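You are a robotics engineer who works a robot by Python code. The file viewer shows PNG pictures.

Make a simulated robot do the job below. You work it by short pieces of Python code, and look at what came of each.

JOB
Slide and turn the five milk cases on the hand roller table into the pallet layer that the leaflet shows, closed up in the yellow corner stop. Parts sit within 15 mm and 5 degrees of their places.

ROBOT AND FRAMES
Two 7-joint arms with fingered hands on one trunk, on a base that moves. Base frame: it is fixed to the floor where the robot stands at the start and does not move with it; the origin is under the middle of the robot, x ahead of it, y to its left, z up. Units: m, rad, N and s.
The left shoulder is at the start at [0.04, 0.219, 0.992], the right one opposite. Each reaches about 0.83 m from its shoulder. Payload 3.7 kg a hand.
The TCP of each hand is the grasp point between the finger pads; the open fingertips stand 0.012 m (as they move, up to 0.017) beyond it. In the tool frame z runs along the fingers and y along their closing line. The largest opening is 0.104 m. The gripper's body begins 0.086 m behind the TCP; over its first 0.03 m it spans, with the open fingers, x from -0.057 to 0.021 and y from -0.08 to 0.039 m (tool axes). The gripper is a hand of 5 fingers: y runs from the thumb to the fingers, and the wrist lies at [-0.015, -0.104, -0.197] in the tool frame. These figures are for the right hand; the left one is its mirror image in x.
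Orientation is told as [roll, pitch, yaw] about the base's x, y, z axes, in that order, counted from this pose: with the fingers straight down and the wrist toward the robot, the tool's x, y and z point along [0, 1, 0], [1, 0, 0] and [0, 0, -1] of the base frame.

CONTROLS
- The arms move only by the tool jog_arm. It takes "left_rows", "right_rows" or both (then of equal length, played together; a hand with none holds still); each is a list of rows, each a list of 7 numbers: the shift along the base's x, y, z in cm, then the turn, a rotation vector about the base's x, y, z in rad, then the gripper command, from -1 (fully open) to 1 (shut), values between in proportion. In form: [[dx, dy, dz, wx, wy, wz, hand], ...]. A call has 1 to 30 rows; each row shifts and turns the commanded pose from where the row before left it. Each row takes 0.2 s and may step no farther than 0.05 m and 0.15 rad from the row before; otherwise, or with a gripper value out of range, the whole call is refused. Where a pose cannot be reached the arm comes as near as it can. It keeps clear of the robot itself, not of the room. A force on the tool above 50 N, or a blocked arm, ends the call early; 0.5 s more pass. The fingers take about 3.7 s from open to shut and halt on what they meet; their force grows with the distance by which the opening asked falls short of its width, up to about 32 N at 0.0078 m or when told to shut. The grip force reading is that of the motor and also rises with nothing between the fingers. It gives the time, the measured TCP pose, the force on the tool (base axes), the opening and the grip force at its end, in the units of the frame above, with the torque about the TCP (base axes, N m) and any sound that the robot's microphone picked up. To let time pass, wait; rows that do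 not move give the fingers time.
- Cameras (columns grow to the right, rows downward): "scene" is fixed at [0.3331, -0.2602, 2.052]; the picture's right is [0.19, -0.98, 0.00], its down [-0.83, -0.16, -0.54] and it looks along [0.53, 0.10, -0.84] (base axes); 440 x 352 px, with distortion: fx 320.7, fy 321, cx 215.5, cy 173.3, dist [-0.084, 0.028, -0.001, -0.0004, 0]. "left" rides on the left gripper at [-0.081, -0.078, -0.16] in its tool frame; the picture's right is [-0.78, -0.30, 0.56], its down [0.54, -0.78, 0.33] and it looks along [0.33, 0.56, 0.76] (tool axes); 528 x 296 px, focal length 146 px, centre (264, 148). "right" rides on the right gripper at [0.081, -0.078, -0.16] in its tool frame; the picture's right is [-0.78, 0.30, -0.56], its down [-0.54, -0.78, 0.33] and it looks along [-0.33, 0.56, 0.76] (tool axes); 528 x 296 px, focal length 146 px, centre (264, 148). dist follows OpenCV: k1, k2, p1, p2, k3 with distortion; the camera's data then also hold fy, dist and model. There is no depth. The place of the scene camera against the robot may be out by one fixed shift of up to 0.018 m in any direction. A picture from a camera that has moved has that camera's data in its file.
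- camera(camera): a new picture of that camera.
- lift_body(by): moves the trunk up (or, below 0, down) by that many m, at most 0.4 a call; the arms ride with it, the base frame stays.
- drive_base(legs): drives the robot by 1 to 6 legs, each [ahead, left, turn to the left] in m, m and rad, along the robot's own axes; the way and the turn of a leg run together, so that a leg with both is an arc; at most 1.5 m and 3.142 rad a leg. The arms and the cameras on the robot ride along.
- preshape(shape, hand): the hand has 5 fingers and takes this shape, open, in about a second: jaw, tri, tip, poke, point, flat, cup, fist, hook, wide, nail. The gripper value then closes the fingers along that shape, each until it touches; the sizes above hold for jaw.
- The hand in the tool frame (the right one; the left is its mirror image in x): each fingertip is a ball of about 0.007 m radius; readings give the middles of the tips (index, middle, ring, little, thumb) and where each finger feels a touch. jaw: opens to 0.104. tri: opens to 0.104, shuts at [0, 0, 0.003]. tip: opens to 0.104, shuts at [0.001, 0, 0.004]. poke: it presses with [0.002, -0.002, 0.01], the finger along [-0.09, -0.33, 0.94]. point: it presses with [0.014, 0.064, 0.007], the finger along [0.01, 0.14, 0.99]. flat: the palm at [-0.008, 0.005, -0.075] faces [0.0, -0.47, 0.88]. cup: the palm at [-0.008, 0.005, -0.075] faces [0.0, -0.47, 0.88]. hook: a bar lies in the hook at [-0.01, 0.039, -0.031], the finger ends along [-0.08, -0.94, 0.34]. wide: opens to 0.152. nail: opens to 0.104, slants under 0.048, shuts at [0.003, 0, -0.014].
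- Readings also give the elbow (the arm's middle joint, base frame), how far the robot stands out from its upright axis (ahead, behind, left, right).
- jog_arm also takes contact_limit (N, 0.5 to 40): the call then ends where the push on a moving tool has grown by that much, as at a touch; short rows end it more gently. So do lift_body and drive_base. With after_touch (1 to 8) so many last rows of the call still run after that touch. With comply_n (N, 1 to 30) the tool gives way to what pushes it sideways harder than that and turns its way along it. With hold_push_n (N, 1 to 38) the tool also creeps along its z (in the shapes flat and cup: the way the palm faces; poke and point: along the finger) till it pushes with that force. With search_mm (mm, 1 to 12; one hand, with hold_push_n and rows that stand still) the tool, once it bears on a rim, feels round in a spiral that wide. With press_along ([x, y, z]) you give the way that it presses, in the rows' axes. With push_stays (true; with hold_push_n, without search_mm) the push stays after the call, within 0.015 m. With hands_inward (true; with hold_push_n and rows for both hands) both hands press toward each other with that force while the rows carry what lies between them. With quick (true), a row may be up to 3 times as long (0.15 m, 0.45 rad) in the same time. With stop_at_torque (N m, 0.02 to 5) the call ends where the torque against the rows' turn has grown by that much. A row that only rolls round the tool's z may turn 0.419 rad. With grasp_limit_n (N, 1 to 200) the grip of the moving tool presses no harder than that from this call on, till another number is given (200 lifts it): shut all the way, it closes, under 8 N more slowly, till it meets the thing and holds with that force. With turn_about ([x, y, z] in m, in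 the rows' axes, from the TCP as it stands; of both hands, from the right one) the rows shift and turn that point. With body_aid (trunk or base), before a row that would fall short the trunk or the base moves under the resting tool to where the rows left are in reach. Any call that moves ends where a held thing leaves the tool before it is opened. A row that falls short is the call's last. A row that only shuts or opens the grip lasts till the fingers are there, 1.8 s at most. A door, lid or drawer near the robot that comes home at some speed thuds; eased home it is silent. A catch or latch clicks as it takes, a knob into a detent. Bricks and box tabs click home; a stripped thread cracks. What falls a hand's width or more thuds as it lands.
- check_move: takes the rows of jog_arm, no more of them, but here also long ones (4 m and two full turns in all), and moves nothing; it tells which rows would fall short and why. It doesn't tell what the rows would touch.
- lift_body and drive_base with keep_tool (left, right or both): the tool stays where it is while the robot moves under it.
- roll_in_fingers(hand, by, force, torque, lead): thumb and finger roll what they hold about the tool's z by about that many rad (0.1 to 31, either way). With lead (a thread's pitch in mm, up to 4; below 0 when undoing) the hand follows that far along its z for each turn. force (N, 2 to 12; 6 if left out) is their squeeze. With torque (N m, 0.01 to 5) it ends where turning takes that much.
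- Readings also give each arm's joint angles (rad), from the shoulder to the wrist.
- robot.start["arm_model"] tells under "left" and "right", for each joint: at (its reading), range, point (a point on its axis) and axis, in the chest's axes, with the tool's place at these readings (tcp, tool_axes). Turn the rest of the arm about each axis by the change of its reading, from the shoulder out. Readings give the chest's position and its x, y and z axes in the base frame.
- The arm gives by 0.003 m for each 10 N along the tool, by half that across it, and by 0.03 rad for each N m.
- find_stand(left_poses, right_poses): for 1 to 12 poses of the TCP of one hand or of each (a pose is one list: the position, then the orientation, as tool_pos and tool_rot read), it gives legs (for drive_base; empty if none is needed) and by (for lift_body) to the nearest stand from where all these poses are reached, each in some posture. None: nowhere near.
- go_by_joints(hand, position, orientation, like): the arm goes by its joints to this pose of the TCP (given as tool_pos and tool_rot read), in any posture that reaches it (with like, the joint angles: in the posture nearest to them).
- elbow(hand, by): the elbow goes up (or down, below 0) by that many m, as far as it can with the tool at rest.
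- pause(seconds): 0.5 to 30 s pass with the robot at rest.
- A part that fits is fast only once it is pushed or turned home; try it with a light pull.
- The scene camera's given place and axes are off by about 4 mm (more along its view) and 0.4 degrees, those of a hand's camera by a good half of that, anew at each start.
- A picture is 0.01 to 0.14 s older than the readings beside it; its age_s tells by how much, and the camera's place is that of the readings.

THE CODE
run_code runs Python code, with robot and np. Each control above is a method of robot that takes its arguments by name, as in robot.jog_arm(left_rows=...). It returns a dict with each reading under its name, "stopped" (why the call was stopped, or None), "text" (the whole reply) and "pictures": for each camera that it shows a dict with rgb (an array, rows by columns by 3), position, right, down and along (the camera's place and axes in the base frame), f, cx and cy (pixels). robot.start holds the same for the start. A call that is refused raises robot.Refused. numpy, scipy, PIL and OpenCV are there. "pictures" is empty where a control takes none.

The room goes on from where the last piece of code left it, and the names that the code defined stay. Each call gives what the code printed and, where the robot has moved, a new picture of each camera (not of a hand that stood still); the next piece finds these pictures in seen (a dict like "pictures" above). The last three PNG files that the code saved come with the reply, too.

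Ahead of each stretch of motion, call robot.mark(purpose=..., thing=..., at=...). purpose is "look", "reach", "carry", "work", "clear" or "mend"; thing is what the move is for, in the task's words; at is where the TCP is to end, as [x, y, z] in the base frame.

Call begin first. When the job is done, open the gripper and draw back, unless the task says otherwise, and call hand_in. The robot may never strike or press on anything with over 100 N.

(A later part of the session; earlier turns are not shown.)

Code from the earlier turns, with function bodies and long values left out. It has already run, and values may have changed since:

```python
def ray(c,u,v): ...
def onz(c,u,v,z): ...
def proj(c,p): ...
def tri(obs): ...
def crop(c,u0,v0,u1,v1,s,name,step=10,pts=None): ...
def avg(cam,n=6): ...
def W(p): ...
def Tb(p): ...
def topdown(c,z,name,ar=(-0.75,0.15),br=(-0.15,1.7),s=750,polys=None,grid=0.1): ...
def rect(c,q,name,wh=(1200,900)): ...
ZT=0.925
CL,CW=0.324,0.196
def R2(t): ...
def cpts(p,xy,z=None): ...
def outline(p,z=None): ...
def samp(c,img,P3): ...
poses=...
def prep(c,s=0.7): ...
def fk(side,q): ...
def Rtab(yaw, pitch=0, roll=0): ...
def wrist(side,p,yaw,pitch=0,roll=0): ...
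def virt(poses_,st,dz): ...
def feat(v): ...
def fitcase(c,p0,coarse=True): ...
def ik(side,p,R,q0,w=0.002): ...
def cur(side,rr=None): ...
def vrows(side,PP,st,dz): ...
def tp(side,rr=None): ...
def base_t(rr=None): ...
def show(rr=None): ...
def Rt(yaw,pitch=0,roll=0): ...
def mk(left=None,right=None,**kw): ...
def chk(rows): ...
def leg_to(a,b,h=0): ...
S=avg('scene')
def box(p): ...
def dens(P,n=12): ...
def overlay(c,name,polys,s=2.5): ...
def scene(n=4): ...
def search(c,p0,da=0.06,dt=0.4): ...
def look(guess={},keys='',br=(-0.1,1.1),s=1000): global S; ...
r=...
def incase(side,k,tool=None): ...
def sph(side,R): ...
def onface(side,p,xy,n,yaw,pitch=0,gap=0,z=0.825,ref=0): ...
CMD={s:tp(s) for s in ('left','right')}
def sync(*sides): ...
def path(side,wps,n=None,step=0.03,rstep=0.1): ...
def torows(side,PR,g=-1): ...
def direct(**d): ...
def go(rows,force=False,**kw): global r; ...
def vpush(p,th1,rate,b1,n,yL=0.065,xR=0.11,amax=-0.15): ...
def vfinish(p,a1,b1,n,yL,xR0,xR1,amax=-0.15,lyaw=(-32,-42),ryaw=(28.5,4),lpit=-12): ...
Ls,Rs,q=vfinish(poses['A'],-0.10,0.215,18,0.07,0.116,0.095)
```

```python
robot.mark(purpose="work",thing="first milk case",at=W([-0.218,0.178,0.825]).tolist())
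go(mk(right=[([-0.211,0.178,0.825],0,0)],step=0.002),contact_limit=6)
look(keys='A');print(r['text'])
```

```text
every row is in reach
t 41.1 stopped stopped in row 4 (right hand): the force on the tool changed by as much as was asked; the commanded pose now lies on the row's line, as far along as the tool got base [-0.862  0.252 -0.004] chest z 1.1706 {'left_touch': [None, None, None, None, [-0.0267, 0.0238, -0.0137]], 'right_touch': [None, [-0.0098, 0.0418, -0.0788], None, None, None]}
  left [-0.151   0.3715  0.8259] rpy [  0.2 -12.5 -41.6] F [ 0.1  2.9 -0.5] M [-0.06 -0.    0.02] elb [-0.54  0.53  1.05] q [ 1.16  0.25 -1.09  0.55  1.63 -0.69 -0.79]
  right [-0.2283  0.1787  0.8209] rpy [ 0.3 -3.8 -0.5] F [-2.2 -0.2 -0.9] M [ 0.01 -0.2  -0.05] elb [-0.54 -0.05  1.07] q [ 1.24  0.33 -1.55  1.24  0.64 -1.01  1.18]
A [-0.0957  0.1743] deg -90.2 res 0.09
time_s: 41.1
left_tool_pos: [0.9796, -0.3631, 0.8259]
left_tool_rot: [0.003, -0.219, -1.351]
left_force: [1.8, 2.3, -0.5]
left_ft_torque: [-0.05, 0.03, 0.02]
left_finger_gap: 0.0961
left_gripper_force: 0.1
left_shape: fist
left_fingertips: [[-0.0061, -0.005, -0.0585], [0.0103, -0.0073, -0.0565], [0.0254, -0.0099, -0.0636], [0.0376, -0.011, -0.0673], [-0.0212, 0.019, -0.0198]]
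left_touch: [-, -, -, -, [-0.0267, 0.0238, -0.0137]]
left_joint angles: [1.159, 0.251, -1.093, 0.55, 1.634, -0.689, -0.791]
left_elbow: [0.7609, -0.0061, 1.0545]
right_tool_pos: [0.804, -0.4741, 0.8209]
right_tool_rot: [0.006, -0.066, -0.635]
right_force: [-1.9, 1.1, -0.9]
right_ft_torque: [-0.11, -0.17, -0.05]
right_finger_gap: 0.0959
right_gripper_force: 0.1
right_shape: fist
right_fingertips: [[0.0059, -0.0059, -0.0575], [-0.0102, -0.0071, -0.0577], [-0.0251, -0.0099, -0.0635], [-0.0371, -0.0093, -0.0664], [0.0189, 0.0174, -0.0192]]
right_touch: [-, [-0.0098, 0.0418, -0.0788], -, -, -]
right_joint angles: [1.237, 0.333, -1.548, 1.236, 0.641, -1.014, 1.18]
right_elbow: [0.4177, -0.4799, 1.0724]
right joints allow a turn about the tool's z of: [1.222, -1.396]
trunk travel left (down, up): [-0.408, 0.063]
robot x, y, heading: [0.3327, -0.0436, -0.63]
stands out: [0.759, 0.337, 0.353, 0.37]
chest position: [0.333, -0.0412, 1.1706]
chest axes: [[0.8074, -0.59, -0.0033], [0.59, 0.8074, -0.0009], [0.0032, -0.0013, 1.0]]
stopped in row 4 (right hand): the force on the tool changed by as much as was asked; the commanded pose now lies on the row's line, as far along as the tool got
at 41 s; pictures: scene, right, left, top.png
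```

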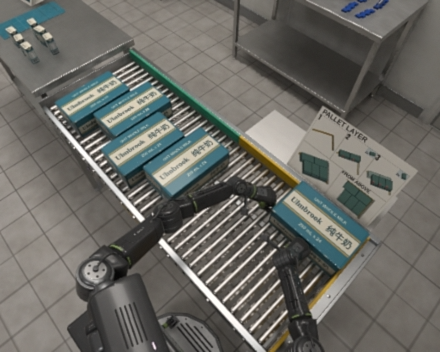

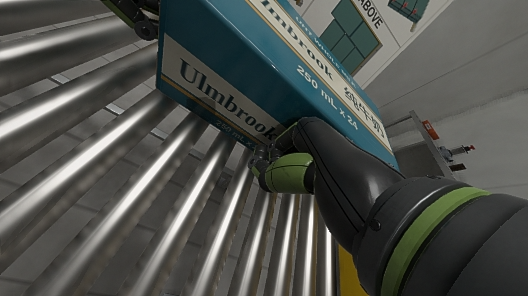

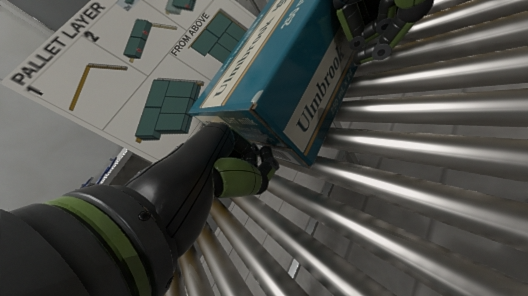

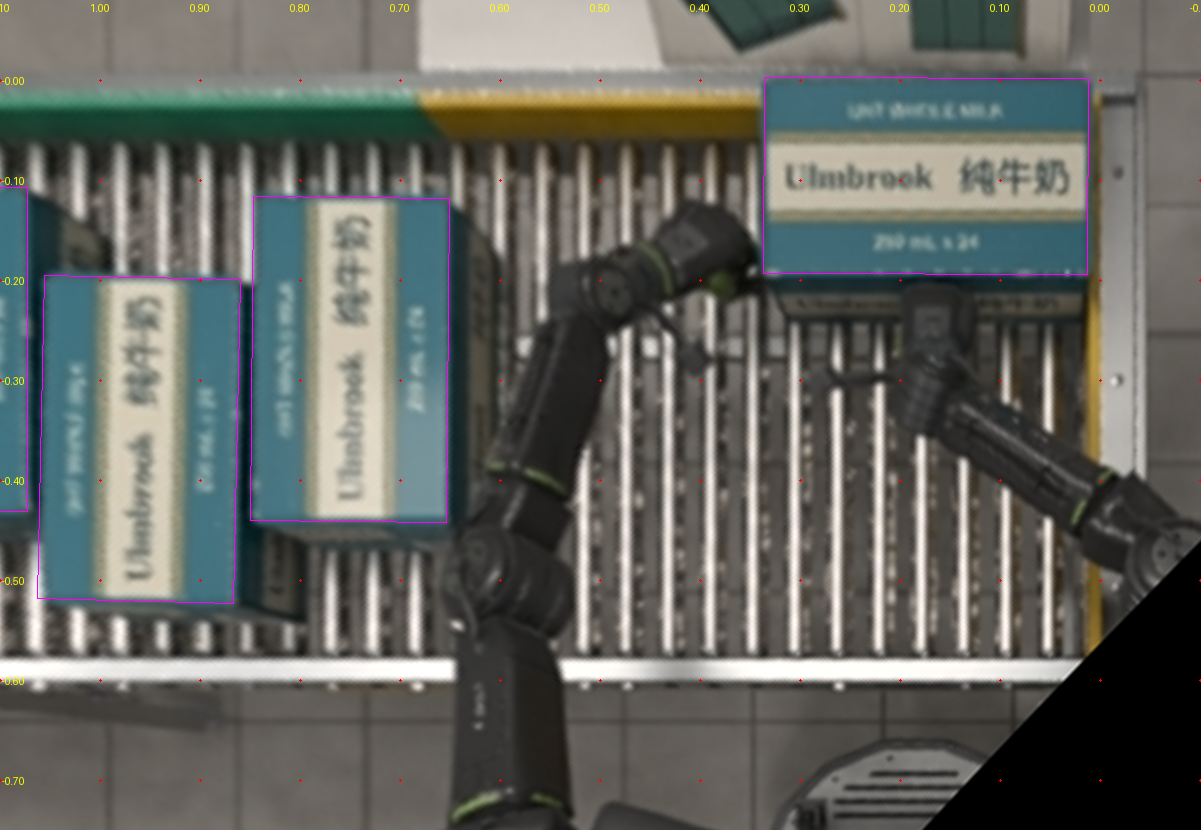

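```python
sync()
pB=poses['B'].copy()
def couple(p,th1,b1,n):
    Ls,Rs=[],[]
    for u in np.linspace(0,1,n+1):
        q=np.array([p[0],p[1]+u*(b1-p[1]),p[2]+u*(np.radians(th1)-p[2])])
        Ls.append(onface('left',q,(0.13,CW/2),(0,1),-25-8*u,0,z=0.872,ref=4))
        Rs.append(onface('right',q,(-0.11,-CW/2),(0,-1),76-22*u,0))
    return Ls,Rs,q
Lc_,Rc_,qc=couple(np.array([pB[0],0.64,pB[2]]),-26,0.57,10)
lB=onface('left',pB,(0.135,CW/2),(0,1),-25,0,gap=0.015,z=0.872,ref=4);print(lB,Lc_[-1],Rc_[0])
robot.mark(purpose="reach",thing="second milk case",at=W(lB[0]).tolist())
go(mk(left=[([-0.16,0.395,0.85],-40,-10),([-0.20,0.45,0.945],-30,-3),([-0.22,0.56,0.955],-25,0)],right=[([-0.27,0.178,0.835],5,0),([Rc_[0][0][0]-0.072,Rc_[0][0][1]-0.315,0.835],76,0)],step=0.025))
r=robot.drive_base(legs=[leg_to(-0.79,0.56)]);sync();show()
look(keys='ABC')
```

```text
([np.float64(-0.15143862818994341), np.float64(0.8954431554703027), 0.872], -25, 0) ([np.float64(-0.1209552127855139), np.float64(0.6350098811437938), 0.872], np.float64(-33.0), 0) ([np.float64(-0.38942498401096853), np.float64(0.5040260317624347), 0.825], np.float64(76.0), 0)
every row is in reach
t 45.2 stopped None base [-0.863  0.252 -0.004] chest z 1.1718 {}
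  left [-0.2197  0.5588  0.9572] rpy [  0.    0.2 -25.1] F [0.3 0.5 0.7] M [-0.02 -0.02 -0.01] elb [-0.59  0.68  1.13] q [ 1.35  0.8  -1.21  1.15  1.44 -1.05 -0.15]
  right [-0.4606  0.1911  0.8369] rpy [ 0.1  0.9 76.1] F [-0.3 -0.1  0.9] M [ 0.01  0.04 -0.01] elb [-0.59 -0.17  1.11] q [ 1.33  0.75 -1.72  1.92  1.4  -0.71 -0.18]
t 48.0 stopped None base [-0.791  0.564 -0.001] chest z 1.171 {}
  left [-0.1494  0.8727  0.9586] rpy [ -0.1   0.2 -24.8] F [-0.2 -0.4  0.6] M [-0.01 -0.01  0.01] elb [-0.53  1.    1.13] q [ 1.35  0.8  -1.21  1.15  1.44 -1.05 -0.15]
  right [-0.3872  0.5049  0.8365] rpy [ 0.2  0.9 76.4] F [ 0.5 -0.3  0.4] M [-0.03  0.   -0.01] elb [-0.51  0.14  1.11] q [ 1.33  0.75 -1.72  1.92  1.4  -0.71 -0.18]
A [-0.0957  0.1743] deg -90.2 res 0.09
B [-0.2791  0.7501] deg -0.6 res 0.03
C [-0.3592  0.9606] deg -1.2 res 0.08
at 48 s; pictures: scene, right, left, top.png
```

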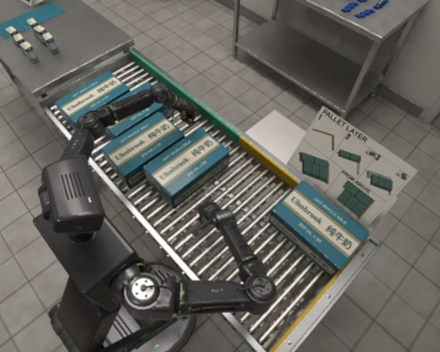

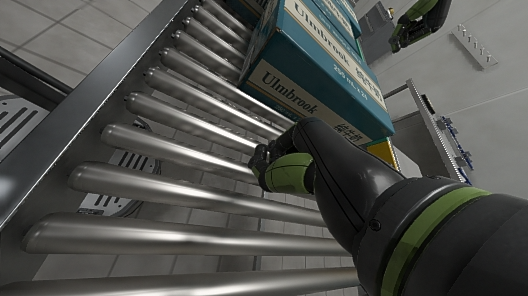

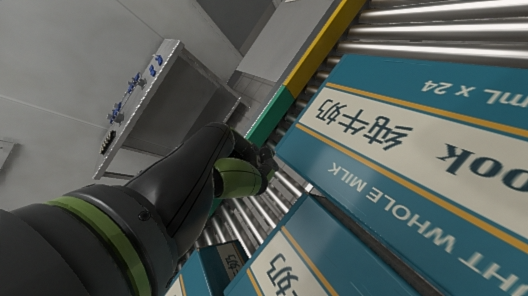

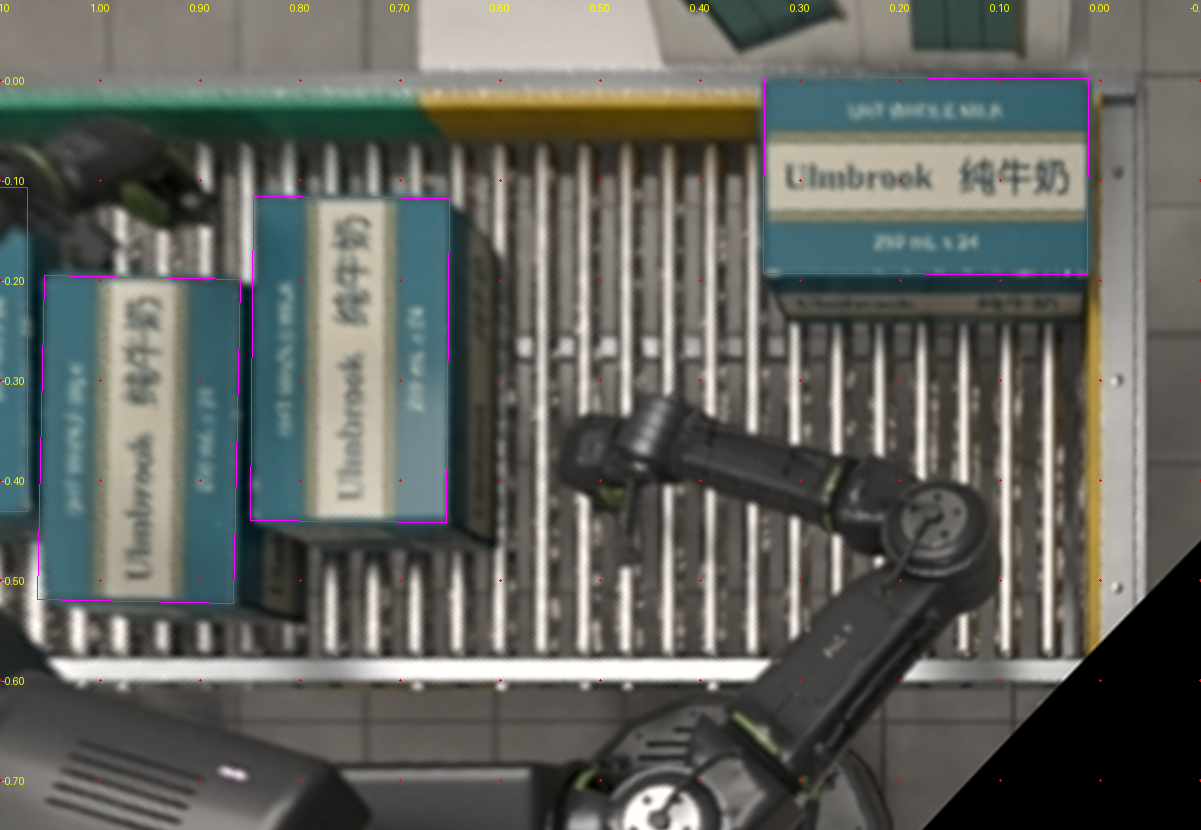

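```python
lB[0][0]=-0.148
robot.mark(purpose="reach",thing="second milk case",at=W(lB[0]).tolist())
go(mk(left=[([-0.148,0.895,0.93],-25,0),lB],right=[Rc_[0]],step=0.02))
robot.mark(purpose="work",thing="second milk case",at=W(Lc_[-1][0]).tolist())
pre=[(np.array(lB[0])+u*(np.array(Lc_[0][0])-lB[0]),-25,0) for u in np.array([.07,.14,.23,.35,.48,.61,.73,.84,.93])]
go(direct(left=pre+Lc_,right=[Rc_[0]]*len(pre)+Rc_))
look({'B':qc},'AC');print(incase('left','B'),incase('right','B'))
```

```text
every row is in reach
t 49.5 stopped None base [-0.791  0.564 -0.001] chest z 1.171 {}
  left [-0.147   0.8962  0.8686] rpy [ -0.1   0.2 -24.8] F [-0.4  0.4  0.1] M [ 0.02 -0.01 -0.01] elb [-0.53  0.99  1.09] q [ 1.18  0.77 -1.18  1.01  1.46 -0.9  -0.3 ]
  right [-0.3892  0.5044  0.8257] rpy [-0.3  0.2 75.8] F [-1.1 -0.2 -1.1] M [ 0.01  0.03 -0.01] elb [-0.52  0.14  1.1 ] q [ 1.3   0.76 -1.73  1.92  1.35 -0.68 -0.16]
every row is in reach
t 53.9 stopped None base [-0.791  0.564 -0.001] chest z 1.1718 {'left_touch': [None, None, None, None, [-0.0267, 0.0292, -0.0199]], 'right_touch': [[0.0123, 0.0371, -0.0782], None, None, None, None]}
  left [-0.1183  0.6433  0.8685] rpy [  0.1   0.6 -31.9] F [ 4.4 11.6 -2.7] M [-0.11  0.18  0.32] elb [-0.45  0.85  1.09] q [ 1.27  0.29 -1.3   0.9   1.21 -0.89  0.03]
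  right [-0.4383  0.4887  0.8249] rpy [ 0.6 -1.8 54.2] F [ -8.2 -12.4  -0.1] M [ 0.88 -0.66  0.16] elb [-0.56  0.11  1.07] q [ 1.09  0.89 -1.62  2.22  0.71 -0.83  0.6 ]
A [-0.0957  0.1742] deg -90.2 res 0.09
B [-0.279   0.5665] deg -22.8 res 0.08
C [-0.358   0.9591] deg -1.0 res 0.57
[[0.1431 0.102  0.8881]] [[-0.1201 -0.0972  0.9044]]
at 54 s; pictures: scene, right, left, top.png
```

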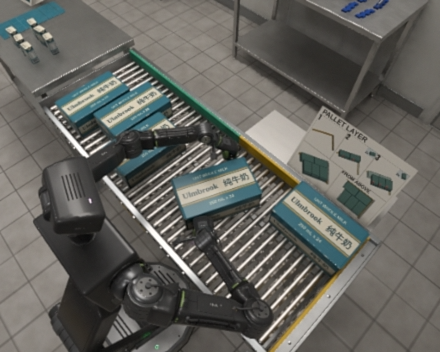

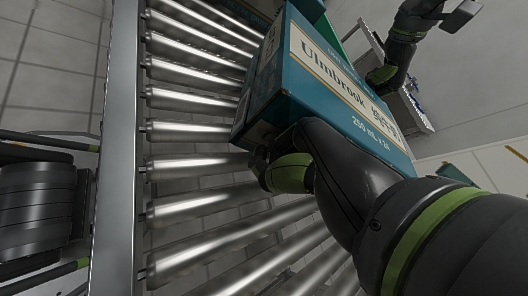

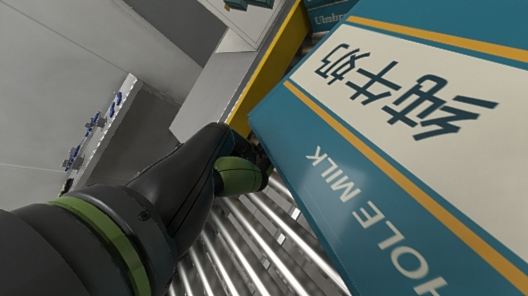

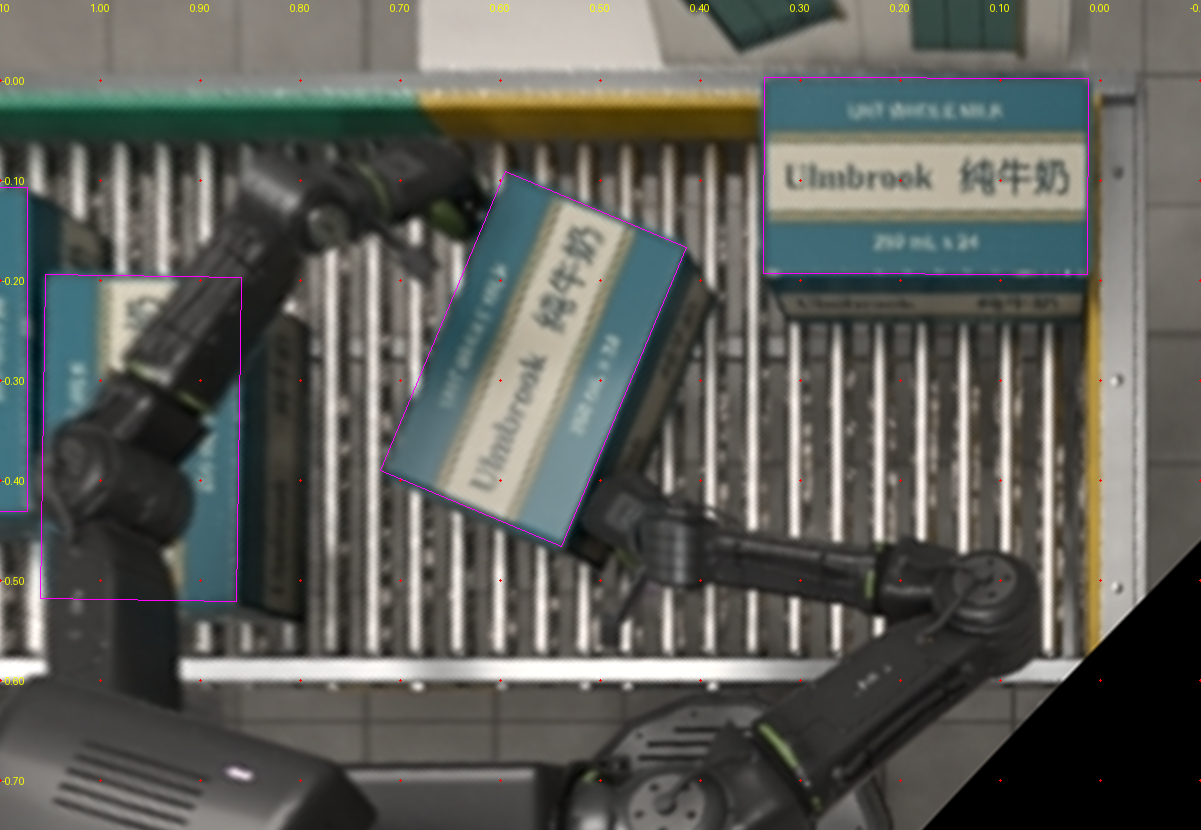

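```python
poses['C']=np.array([-0.3592,0.9606,-0.0217])
pB=poses['B'].copy()
l0=onface('left',pB,(-CL/2,0.062),(-1,0),-9,0,gap=0.005);r0=onface('right',pB,(-0.112,-CW/2),(0,-1),55,0,gap=0.001)
robot.mark(purpose="reach",thing="second milk case",at=W(l0[0]).tolist())
LPth=path('left',[([-0.127,0.665,0.868],-32,0),([-0.36,0.768,0.828],-14,0),([-0.42,0.765,0.825],-10,0),([-0.447,0.738,0.825],-9,0),l0],step=0.025)
rows={'left_rows':torows('left',LPth),**direct(right=[r0]*len(LPth))}
go(rows)
look(keys='B')
Ls,Rs,q=vpush(poses['B'],-55,0.125,0.555,14,yL=0.062)
assert np.linalg.norm(poses['B'][:2]-pB[:2])<0.012
robot.mark(purpose="work",thing="second milk case",at=W(Ls[-1][0]).tolist())
go(direct(left=Ls,right=Rs))
look({'B':q},'A');print(incase('left','B'),incase('right','B'))
```

```text
every row is in reach
t 58.8 stopped None base [-0.791  0.564 -0.001] chest z 1.1713 {}
  left [-0.4451  0.7053  0.8226] rpy [ 0.1  0.1 -8.9] F [-0.4 -0.1  0. ] M [-0.    0.04  0.01] elb [-0.6   1.02  1.03] q [ 0.79  0.92 -1.4   2.4   0.29 -1.41  1.32]
  right [-0.433   0.4808  0.8261] rpy [-0.1 -0.1 55. ] F [-0.2 -0.1 -0.1] M [-0.01  0.01 -0.02] elb [-0.56  0.11  1.08] q [ 1.13  0.9  -1.63  2.21  0.78 -0.83  0.54]
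B [-0.2791  0.5654] deg -23.1 res 0.08
every row is in reach
t 62.2 stopped None base [-0.791  0.564 -0.001] chest z 1.1712 {'left_touch': [[-0.0129, 0.0361, -0.08], None, None, None, None], 'right_touch': [[0.0119, 0.0371, -0.0791], [-0.0084, 0.0414, -0.0785], None, None, None]}
  left [-0.2794  0.7584  0.8219] rpy [ -0.3  -1.2 -31.4] F [-5.5  9.6  1.2] M [-0.8  -0.45  0.06] elb [-0.57  1.02  1.08] q [ 1.09  0.93 -1.42  1.75  0.99 -0.75  0.41]
  right [-0.3848  0.5604  0.8246] rpy [ 0.2 -1.5 28.3] F [-8.2 -8.5  0.9] M [ 0.69 -0.68 -0.2 ] elb [-0.51  0.2   1.02] q [ 1.02  0.52 -1.52  2.05  0.46 -1.25  1.11]
A [-0.0957  0.1743] deg -90.2 res 0.09
B [-0.2145  0.5565] deg -51.8 res 0.09
[[-0.1622  0.0742  0.9027]] [[-0.1138 -0.0948  0.9047]
 [-0.0931 -0.0941  0.9041]]
at 62 s; pictures: scene, right, left, top.png
```

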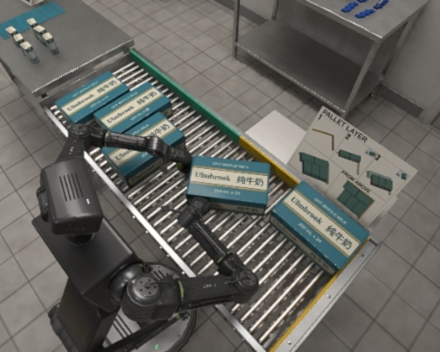

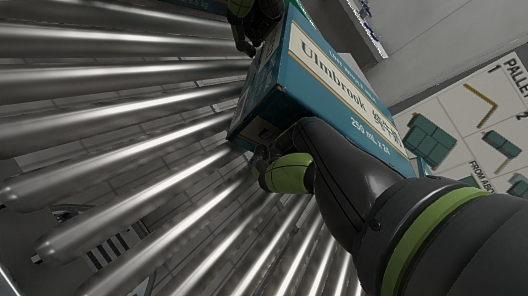

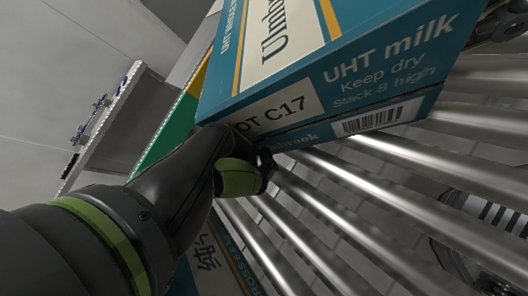

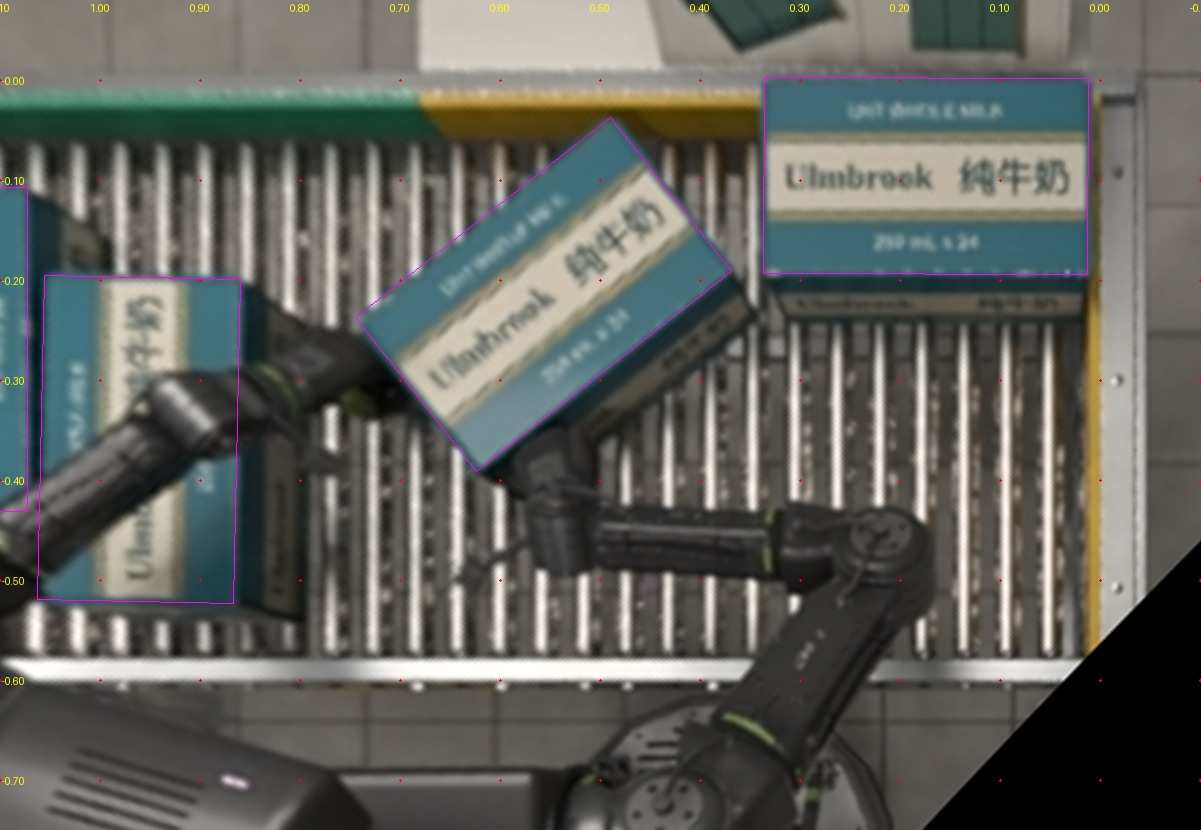

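```python
Ls,Rs,q=vfinish(poses['B'],-0.102,0.537,18,0.07,0.112,0.09,amax=-0.14,lpit=-4)
robot.mark(purpose="work",thing="second milk case",at=W(Rs[-1][0]).tolist())
go(direct(left=Ls,right=Rs))
look({'B':q},'A');print(incase('left','B'),incase('right','B'),CMD['left'][0],CMD['right'][0])
```

```text
every row is in reach
t 66.3 stopped None base [-0.791  0.564 -0.001] chest z 1.1717 {'right_touch': [None, [-0.0101, 0.0412, -0.0797], None, None, None]}
  left [-0.1522  0.7336  0.8221] rpy [ -0.1  -3.7 -41.9] F [-0.2 -0.6  0.3] M [ 0.    0.01 -0.02] elb [-0.5   0.94  1.06] q [ 1.16  0.56 -1.32  1.04  1.52 -0.74 -0.4 ]
  right [-0.2496  0.616   0.825 ] rpy [-0.3 -2.2  4.2] F [-11.8   0.5  -0.9] M [-0.12 -1.   -0.04] elb [-0.47  0.32  1.03] q [ 1.1   0.13 -1.44  1.41  0.45 -1.32  1.26]
A [-0.0957  0.1744] deg -90.2 res 0.09
B [-0.1161  0.5353] deg -88.3 res 0.09
[] [[-0.0768 -0.0925  0.9063]] [-0.1521  0.7331  0.825 ] [-0.2417  0.617   0.825 ]
at 66 s; pictures: scene, right, left, top.png
```

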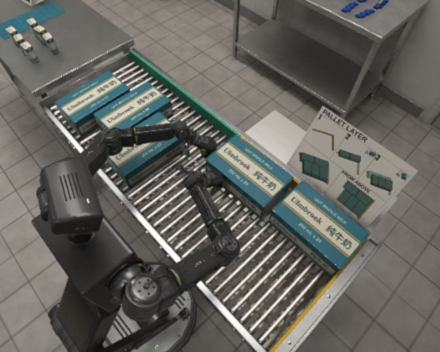

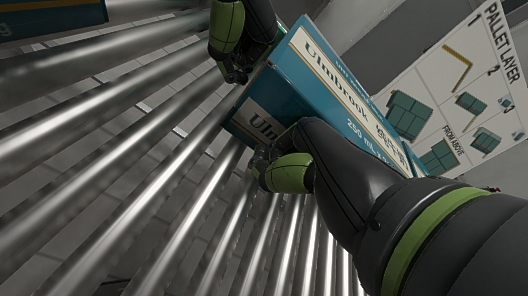

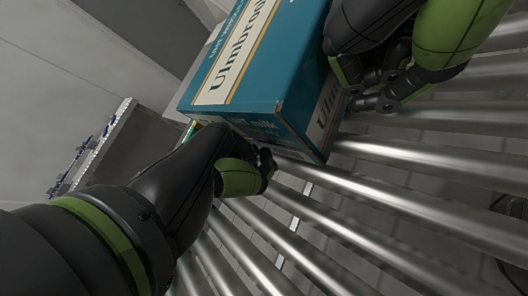

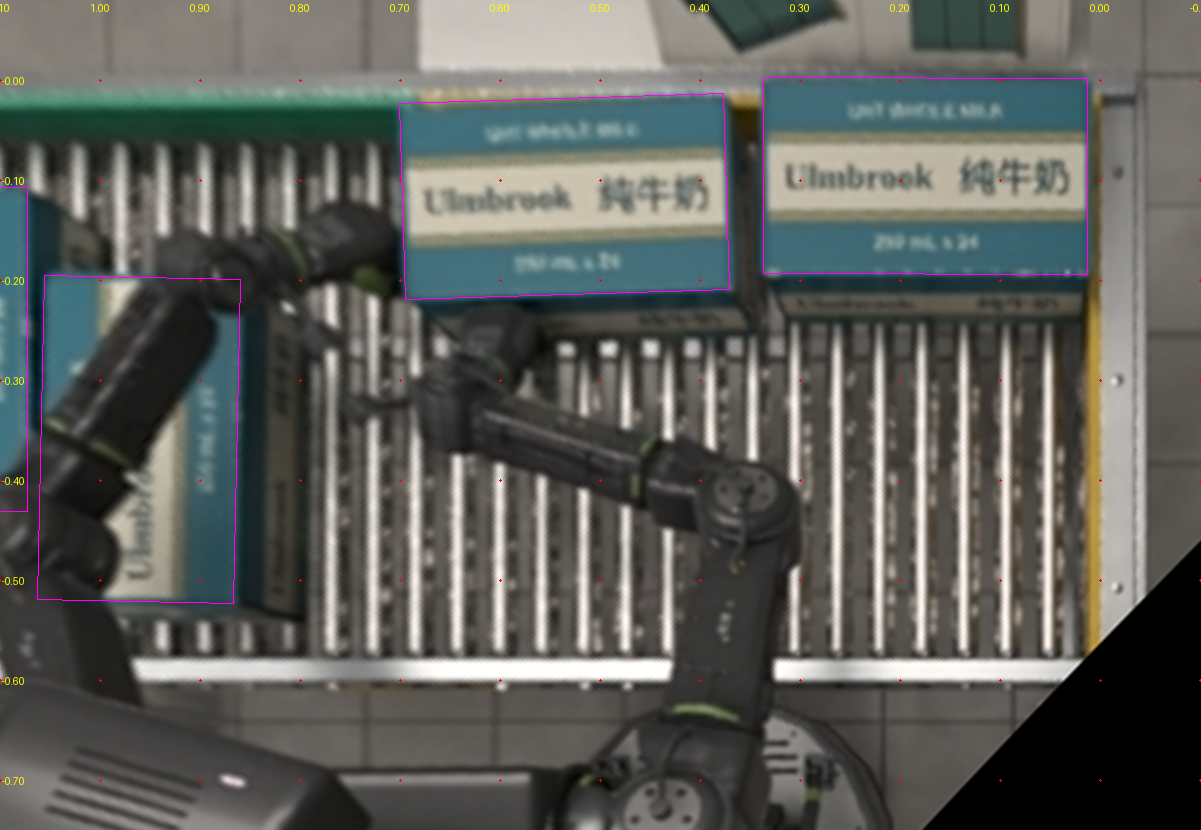

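```python
robot.mark(purpose="work",thing="second milk case",at=W([-0.2185,0.515,0.825]).tolist())
La=path('left',[([-0.152,0.6925,0.825],-42,-4)],n=7);Ra=path('right',[([-0.25,0.59,0.825],3,0),([-0.25,0.52,0.825],0,0)],n=7)
for u in (0.25,0.47,0.65,0.8,0.91,1.0):
    La.append((np.array([-0.152+0.018*u,0.6925,0.825]),Rt(-42,-4)));Ra.append((np.array([-0.25+0.0315*u,0.52-0.003*u,0.825]),Rt(0,0)))
go({'left_rows':torows('left',La),'right_rows':torows('right',Ra)})
look({'B':[-0.097,0.497,-np.pi/2]},'A');print(incase('left','B'),incase('right','B'))
```

```text
every row is in reach
t 69.5 stopped None base [-0.791  0.564 -0.001] chest z 1.1708 {'left_touch': [None, None, None, None, [-0.0241, 0.0238, -0.0131]], 'right_touch': [None, [-0.0101, 0.0408, -0.079], None, None, None]}
  left [-0.133   0.7018  0.8221] rpy [  0.3  -4.  -41.4] F [ 2.4 11.1 -1. ] M [-0.15  0.    0.08] elb [-0.48  0.9   1.07] q [ 1.18  0.44 -1.34  0.92  1.5  -0.73 -0.39]
  right [-0.2281  0.5219  0.8225] rpy [-0.2 -3.   0.6] F [-25.4   1.4  -0.7] M [-0.21 -1.95 -0.11] elb [-0.48  0.25  1.03] q [ 1.08  0.37 -1.39  1.53  0.46 -1.26  1.23]
A [-0.0956  0.1745] deg -90.2 res 0.09
B [-0.0978  0.5062] deg -90.2 res 0.08
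[[-0.1623 -0.0346  0.8367]] [[-0.006  -0.0936  0.9036]]
at 69 s; pictures: scene, right, left, top.png
```

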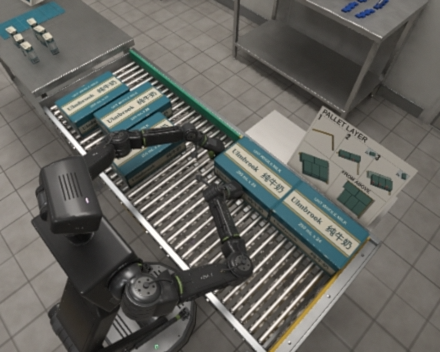

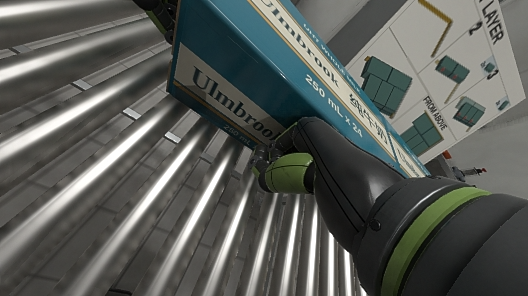

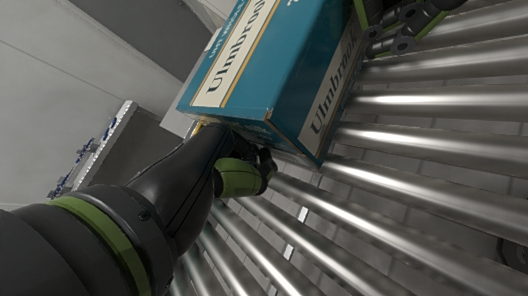

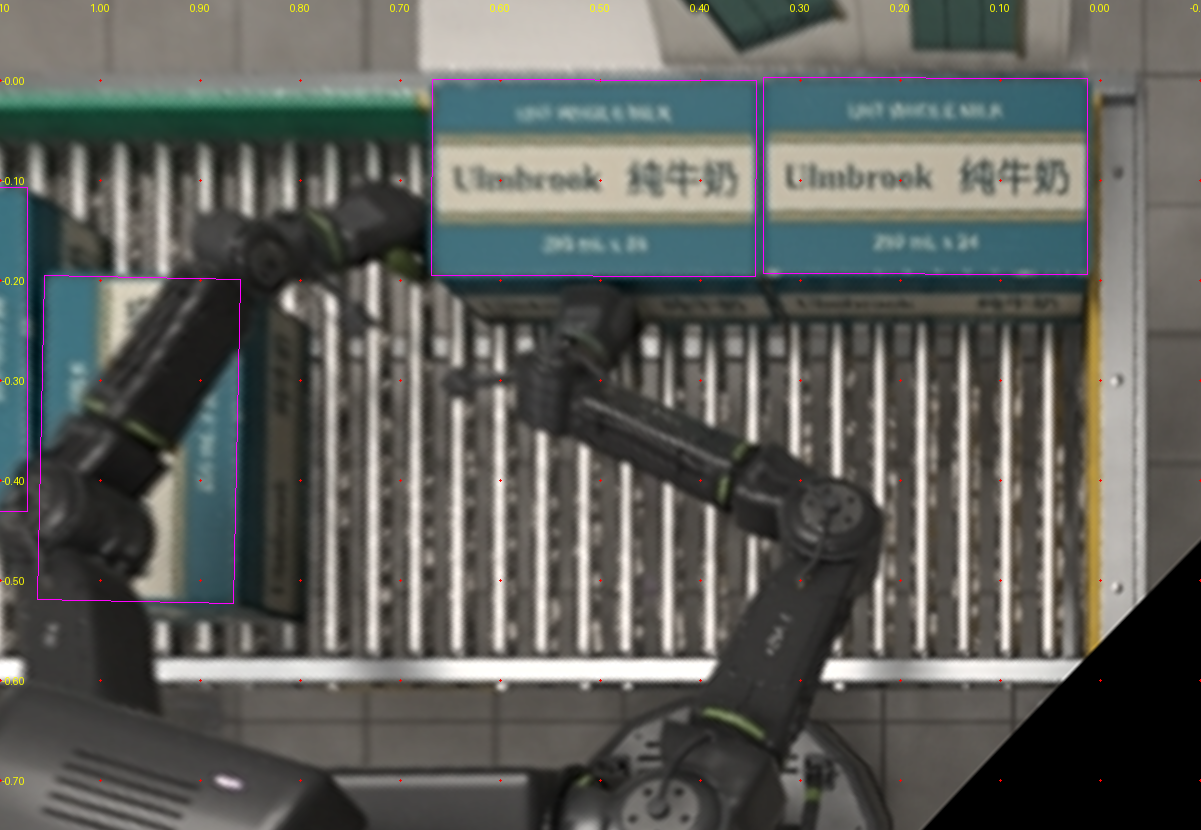

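```python
robot.mark(purpose="work",thing="second milk case",at=W([-0.2145,0.517,0.825]).tolist())
go(mk(right=[([-0.2145,0.517,0.825],0,0)],step=0.002))
look(keys='AB')
topdown(S,ZT,'a.png',ar=(-0.3,0.05),br=(-0.05,0.75),s=1700,grid=0.05)
Rc=avg('right');crop(Rc,300,40,440,200,6,'b.png',step=200)
```

```text
every row is in reach
t 70.4 stopped None base [-0.791  0.564 -0.001] chest z 1.1715 {'left_touch': [None, None, None, None, [-0.025, 0.0242, -0.0138]], 'right_touch': [None, [-0.0104, 0.0412, -0.079], None, None, None]}
  left [-0.1335  0.7046  0.8234] rpy [  0.3  -4.1 -41.3] F [ 2.1 12.3 -1.1] M [-0.19  0.05  0.12] elb [-0.48  0.9   1.07] q [ 1.19  0.44 -1.34  0.92  1.5  -0.73 -0.39]
  right [-0.2249  0.523   0.8224] rpy [-0.1 -3.3  0.4] F [-28.8   0.8  -2.1] M [-0.05 -2.22 -0.27] elb [-0.48  0.25  1.03] q [ 1.08  0.37 -1.39  1.51  0.46 -1.25  1.23]
A [-0.0956  0.1745] deg -90.2 res 0.09
B [-0.095   0.5063] deg -90.2 res 0.08
at 70 s; pictures: scene, top.png, a.png, b.png
```

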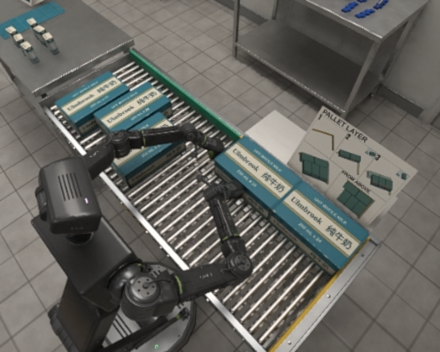

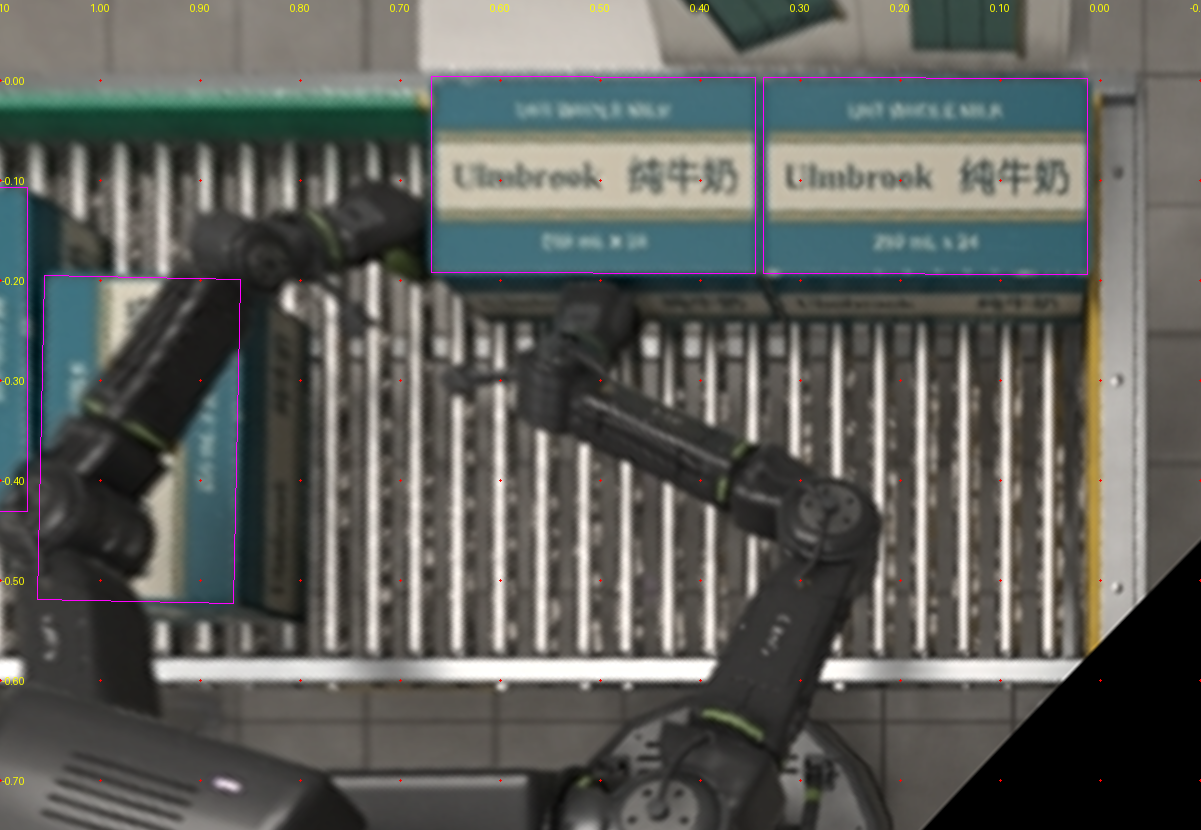

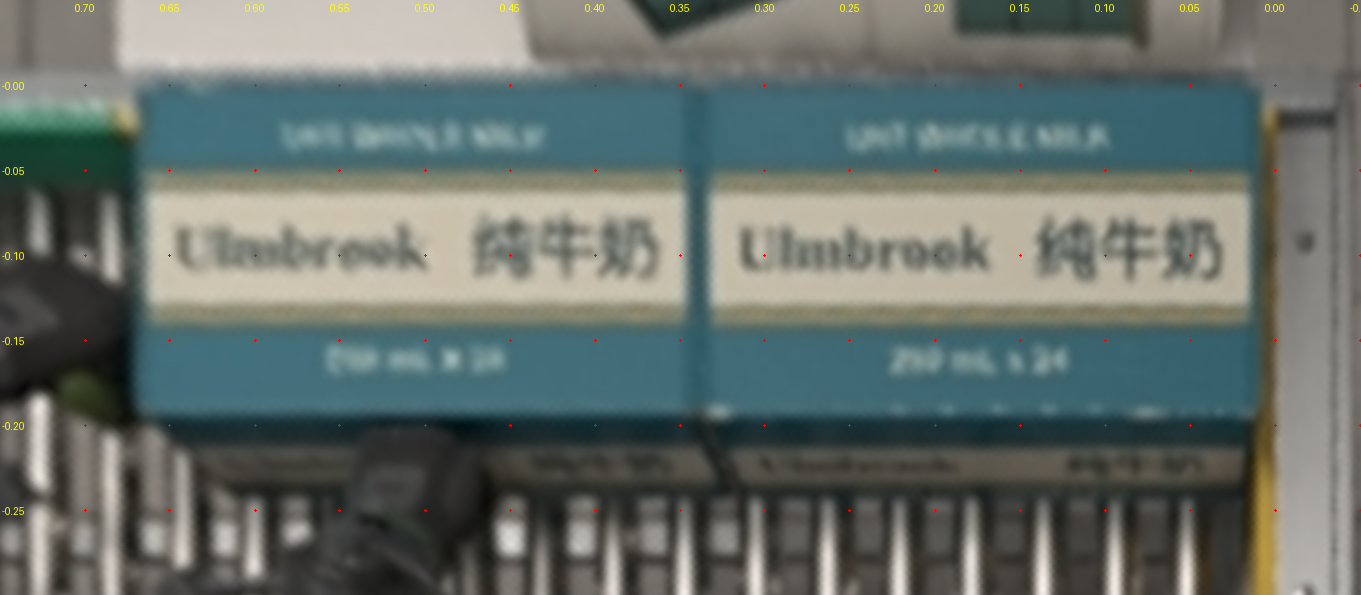

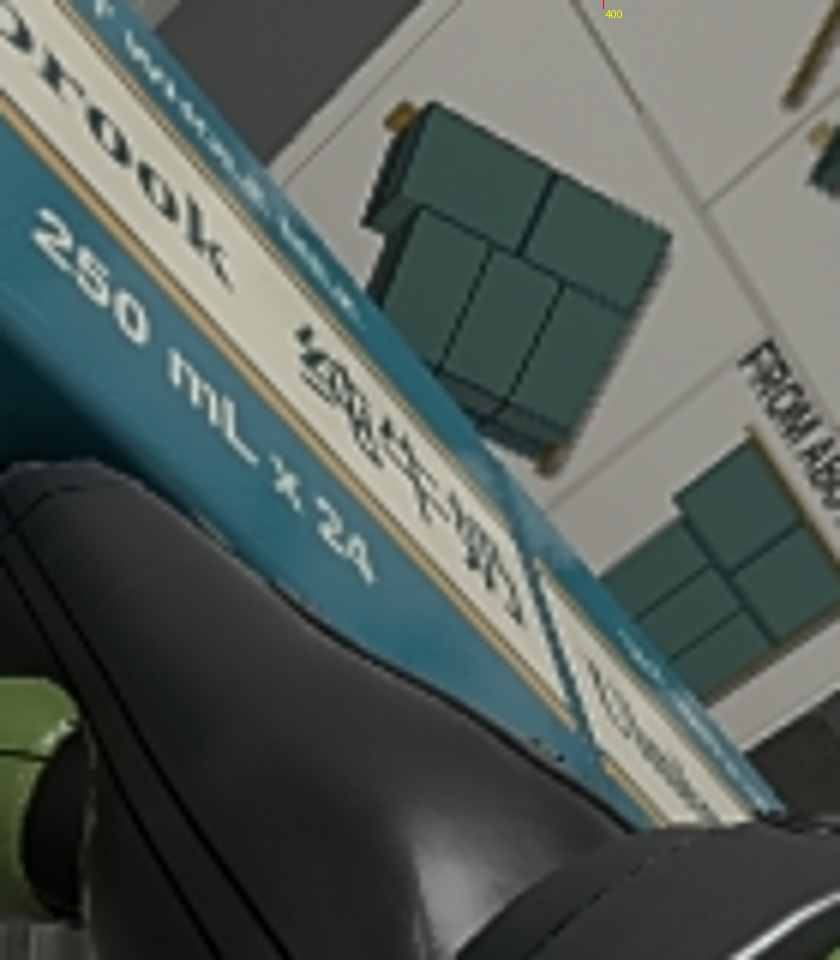

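```python
robot.mark(purpose="clear",thing="second milk case",at=W([-0.15,0.84,0.92]).tolist())
go(mk(left=[([-0.134,0.72,0.83],-40,-4),([-0.15,0.84,0.92],-10,0)],right=[([-0.255,0.515,0.83],0,0),([-0.40,0.385,0.955],0,0)],step=0.025))
sync()
robot.mark(purpose="reach",thing="third milk case",at=W([-0.195,0.945,0.885]).tolist())
r=robot.preshape(shape='hook',hand='left');print(r['left_fingertips']);show()
look(keys='ABCDE',br=(0.3,1.8),s=900)
Lc=avg('left');overlay(Lc,'a.png',box(poses['C'])+box(poses['D'])+box(poses['B']))
```

```text
every row is in reach
t 73.5 stopped None base [-0.791  0.564 -0.001] chest z 1.171 {}
  left [-0.1513  0.8417  0.9166] rpy [  0.2  -0.1 -10.2] F [ 0.  -0.7  0. ] M [-0.02  0.02 -0.01] elb [-0.52  0.99  1.13] q [ 1.35  0.79 -1.4   1.3   1.18 -0.94  0.39]
  right [-0.4006  0.3853  0.9547] rpy [-0.2  0.   0.3] F [ 0.4  0.9 -0.6] M [-0.03 -0.05 -0.02] elb [-0.58  0.09  1.1 ] q [ 1.16  0.99 -1.2   2.44  0.8  -1.61  1.32]
[[-0.0083, 0.0328, -0.0155], [0.0101, 0.0388, -0.009], [0.0282, 0.0334, -0.0135], [0.0469, 0.0251, -0.0279], [-0.0485, 0.049, -0.0418]]
t 75.1 stopped None base [-0.791  0.564 -0.001] chest z 1.171 {}
  left [-0.1518  0.8419  0.9164] rpy [  0.2  -0.1 -10.2] F [-0.4  0.1  0.2] M [-0.03  0.02 -0.01] elb [-0.52  0.99  1.13] q [ 1.35  0.8  -1.4   1.3   1.18 -0.94  0.4 ]
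  right [-0.4005  0.3854  0.9546] rpy [-0.2  0.   0.3] F [-0.4 -0.4  0. ] M [-0.01  0.03 -0.04] elb [-0.58  0.09  1.1 ] q [ 1.16  0.99 -1.2   2.44  0.8  -1.61  1.32]
A [-0.0956  0.1745] deg -90.2 res 0.09
B [-0.0949  0.5062] deg -90.2 res 0.08
C [-0.3591  0.9598] deg -1.3 res 0.09
D [-0.2688  1.1707] deg 0.4 res 0.34
E [-0.3693  1.3809] deg 1.2 res 0.15
at 75 s; pictures: scene, right, left, top.png, a.png
```

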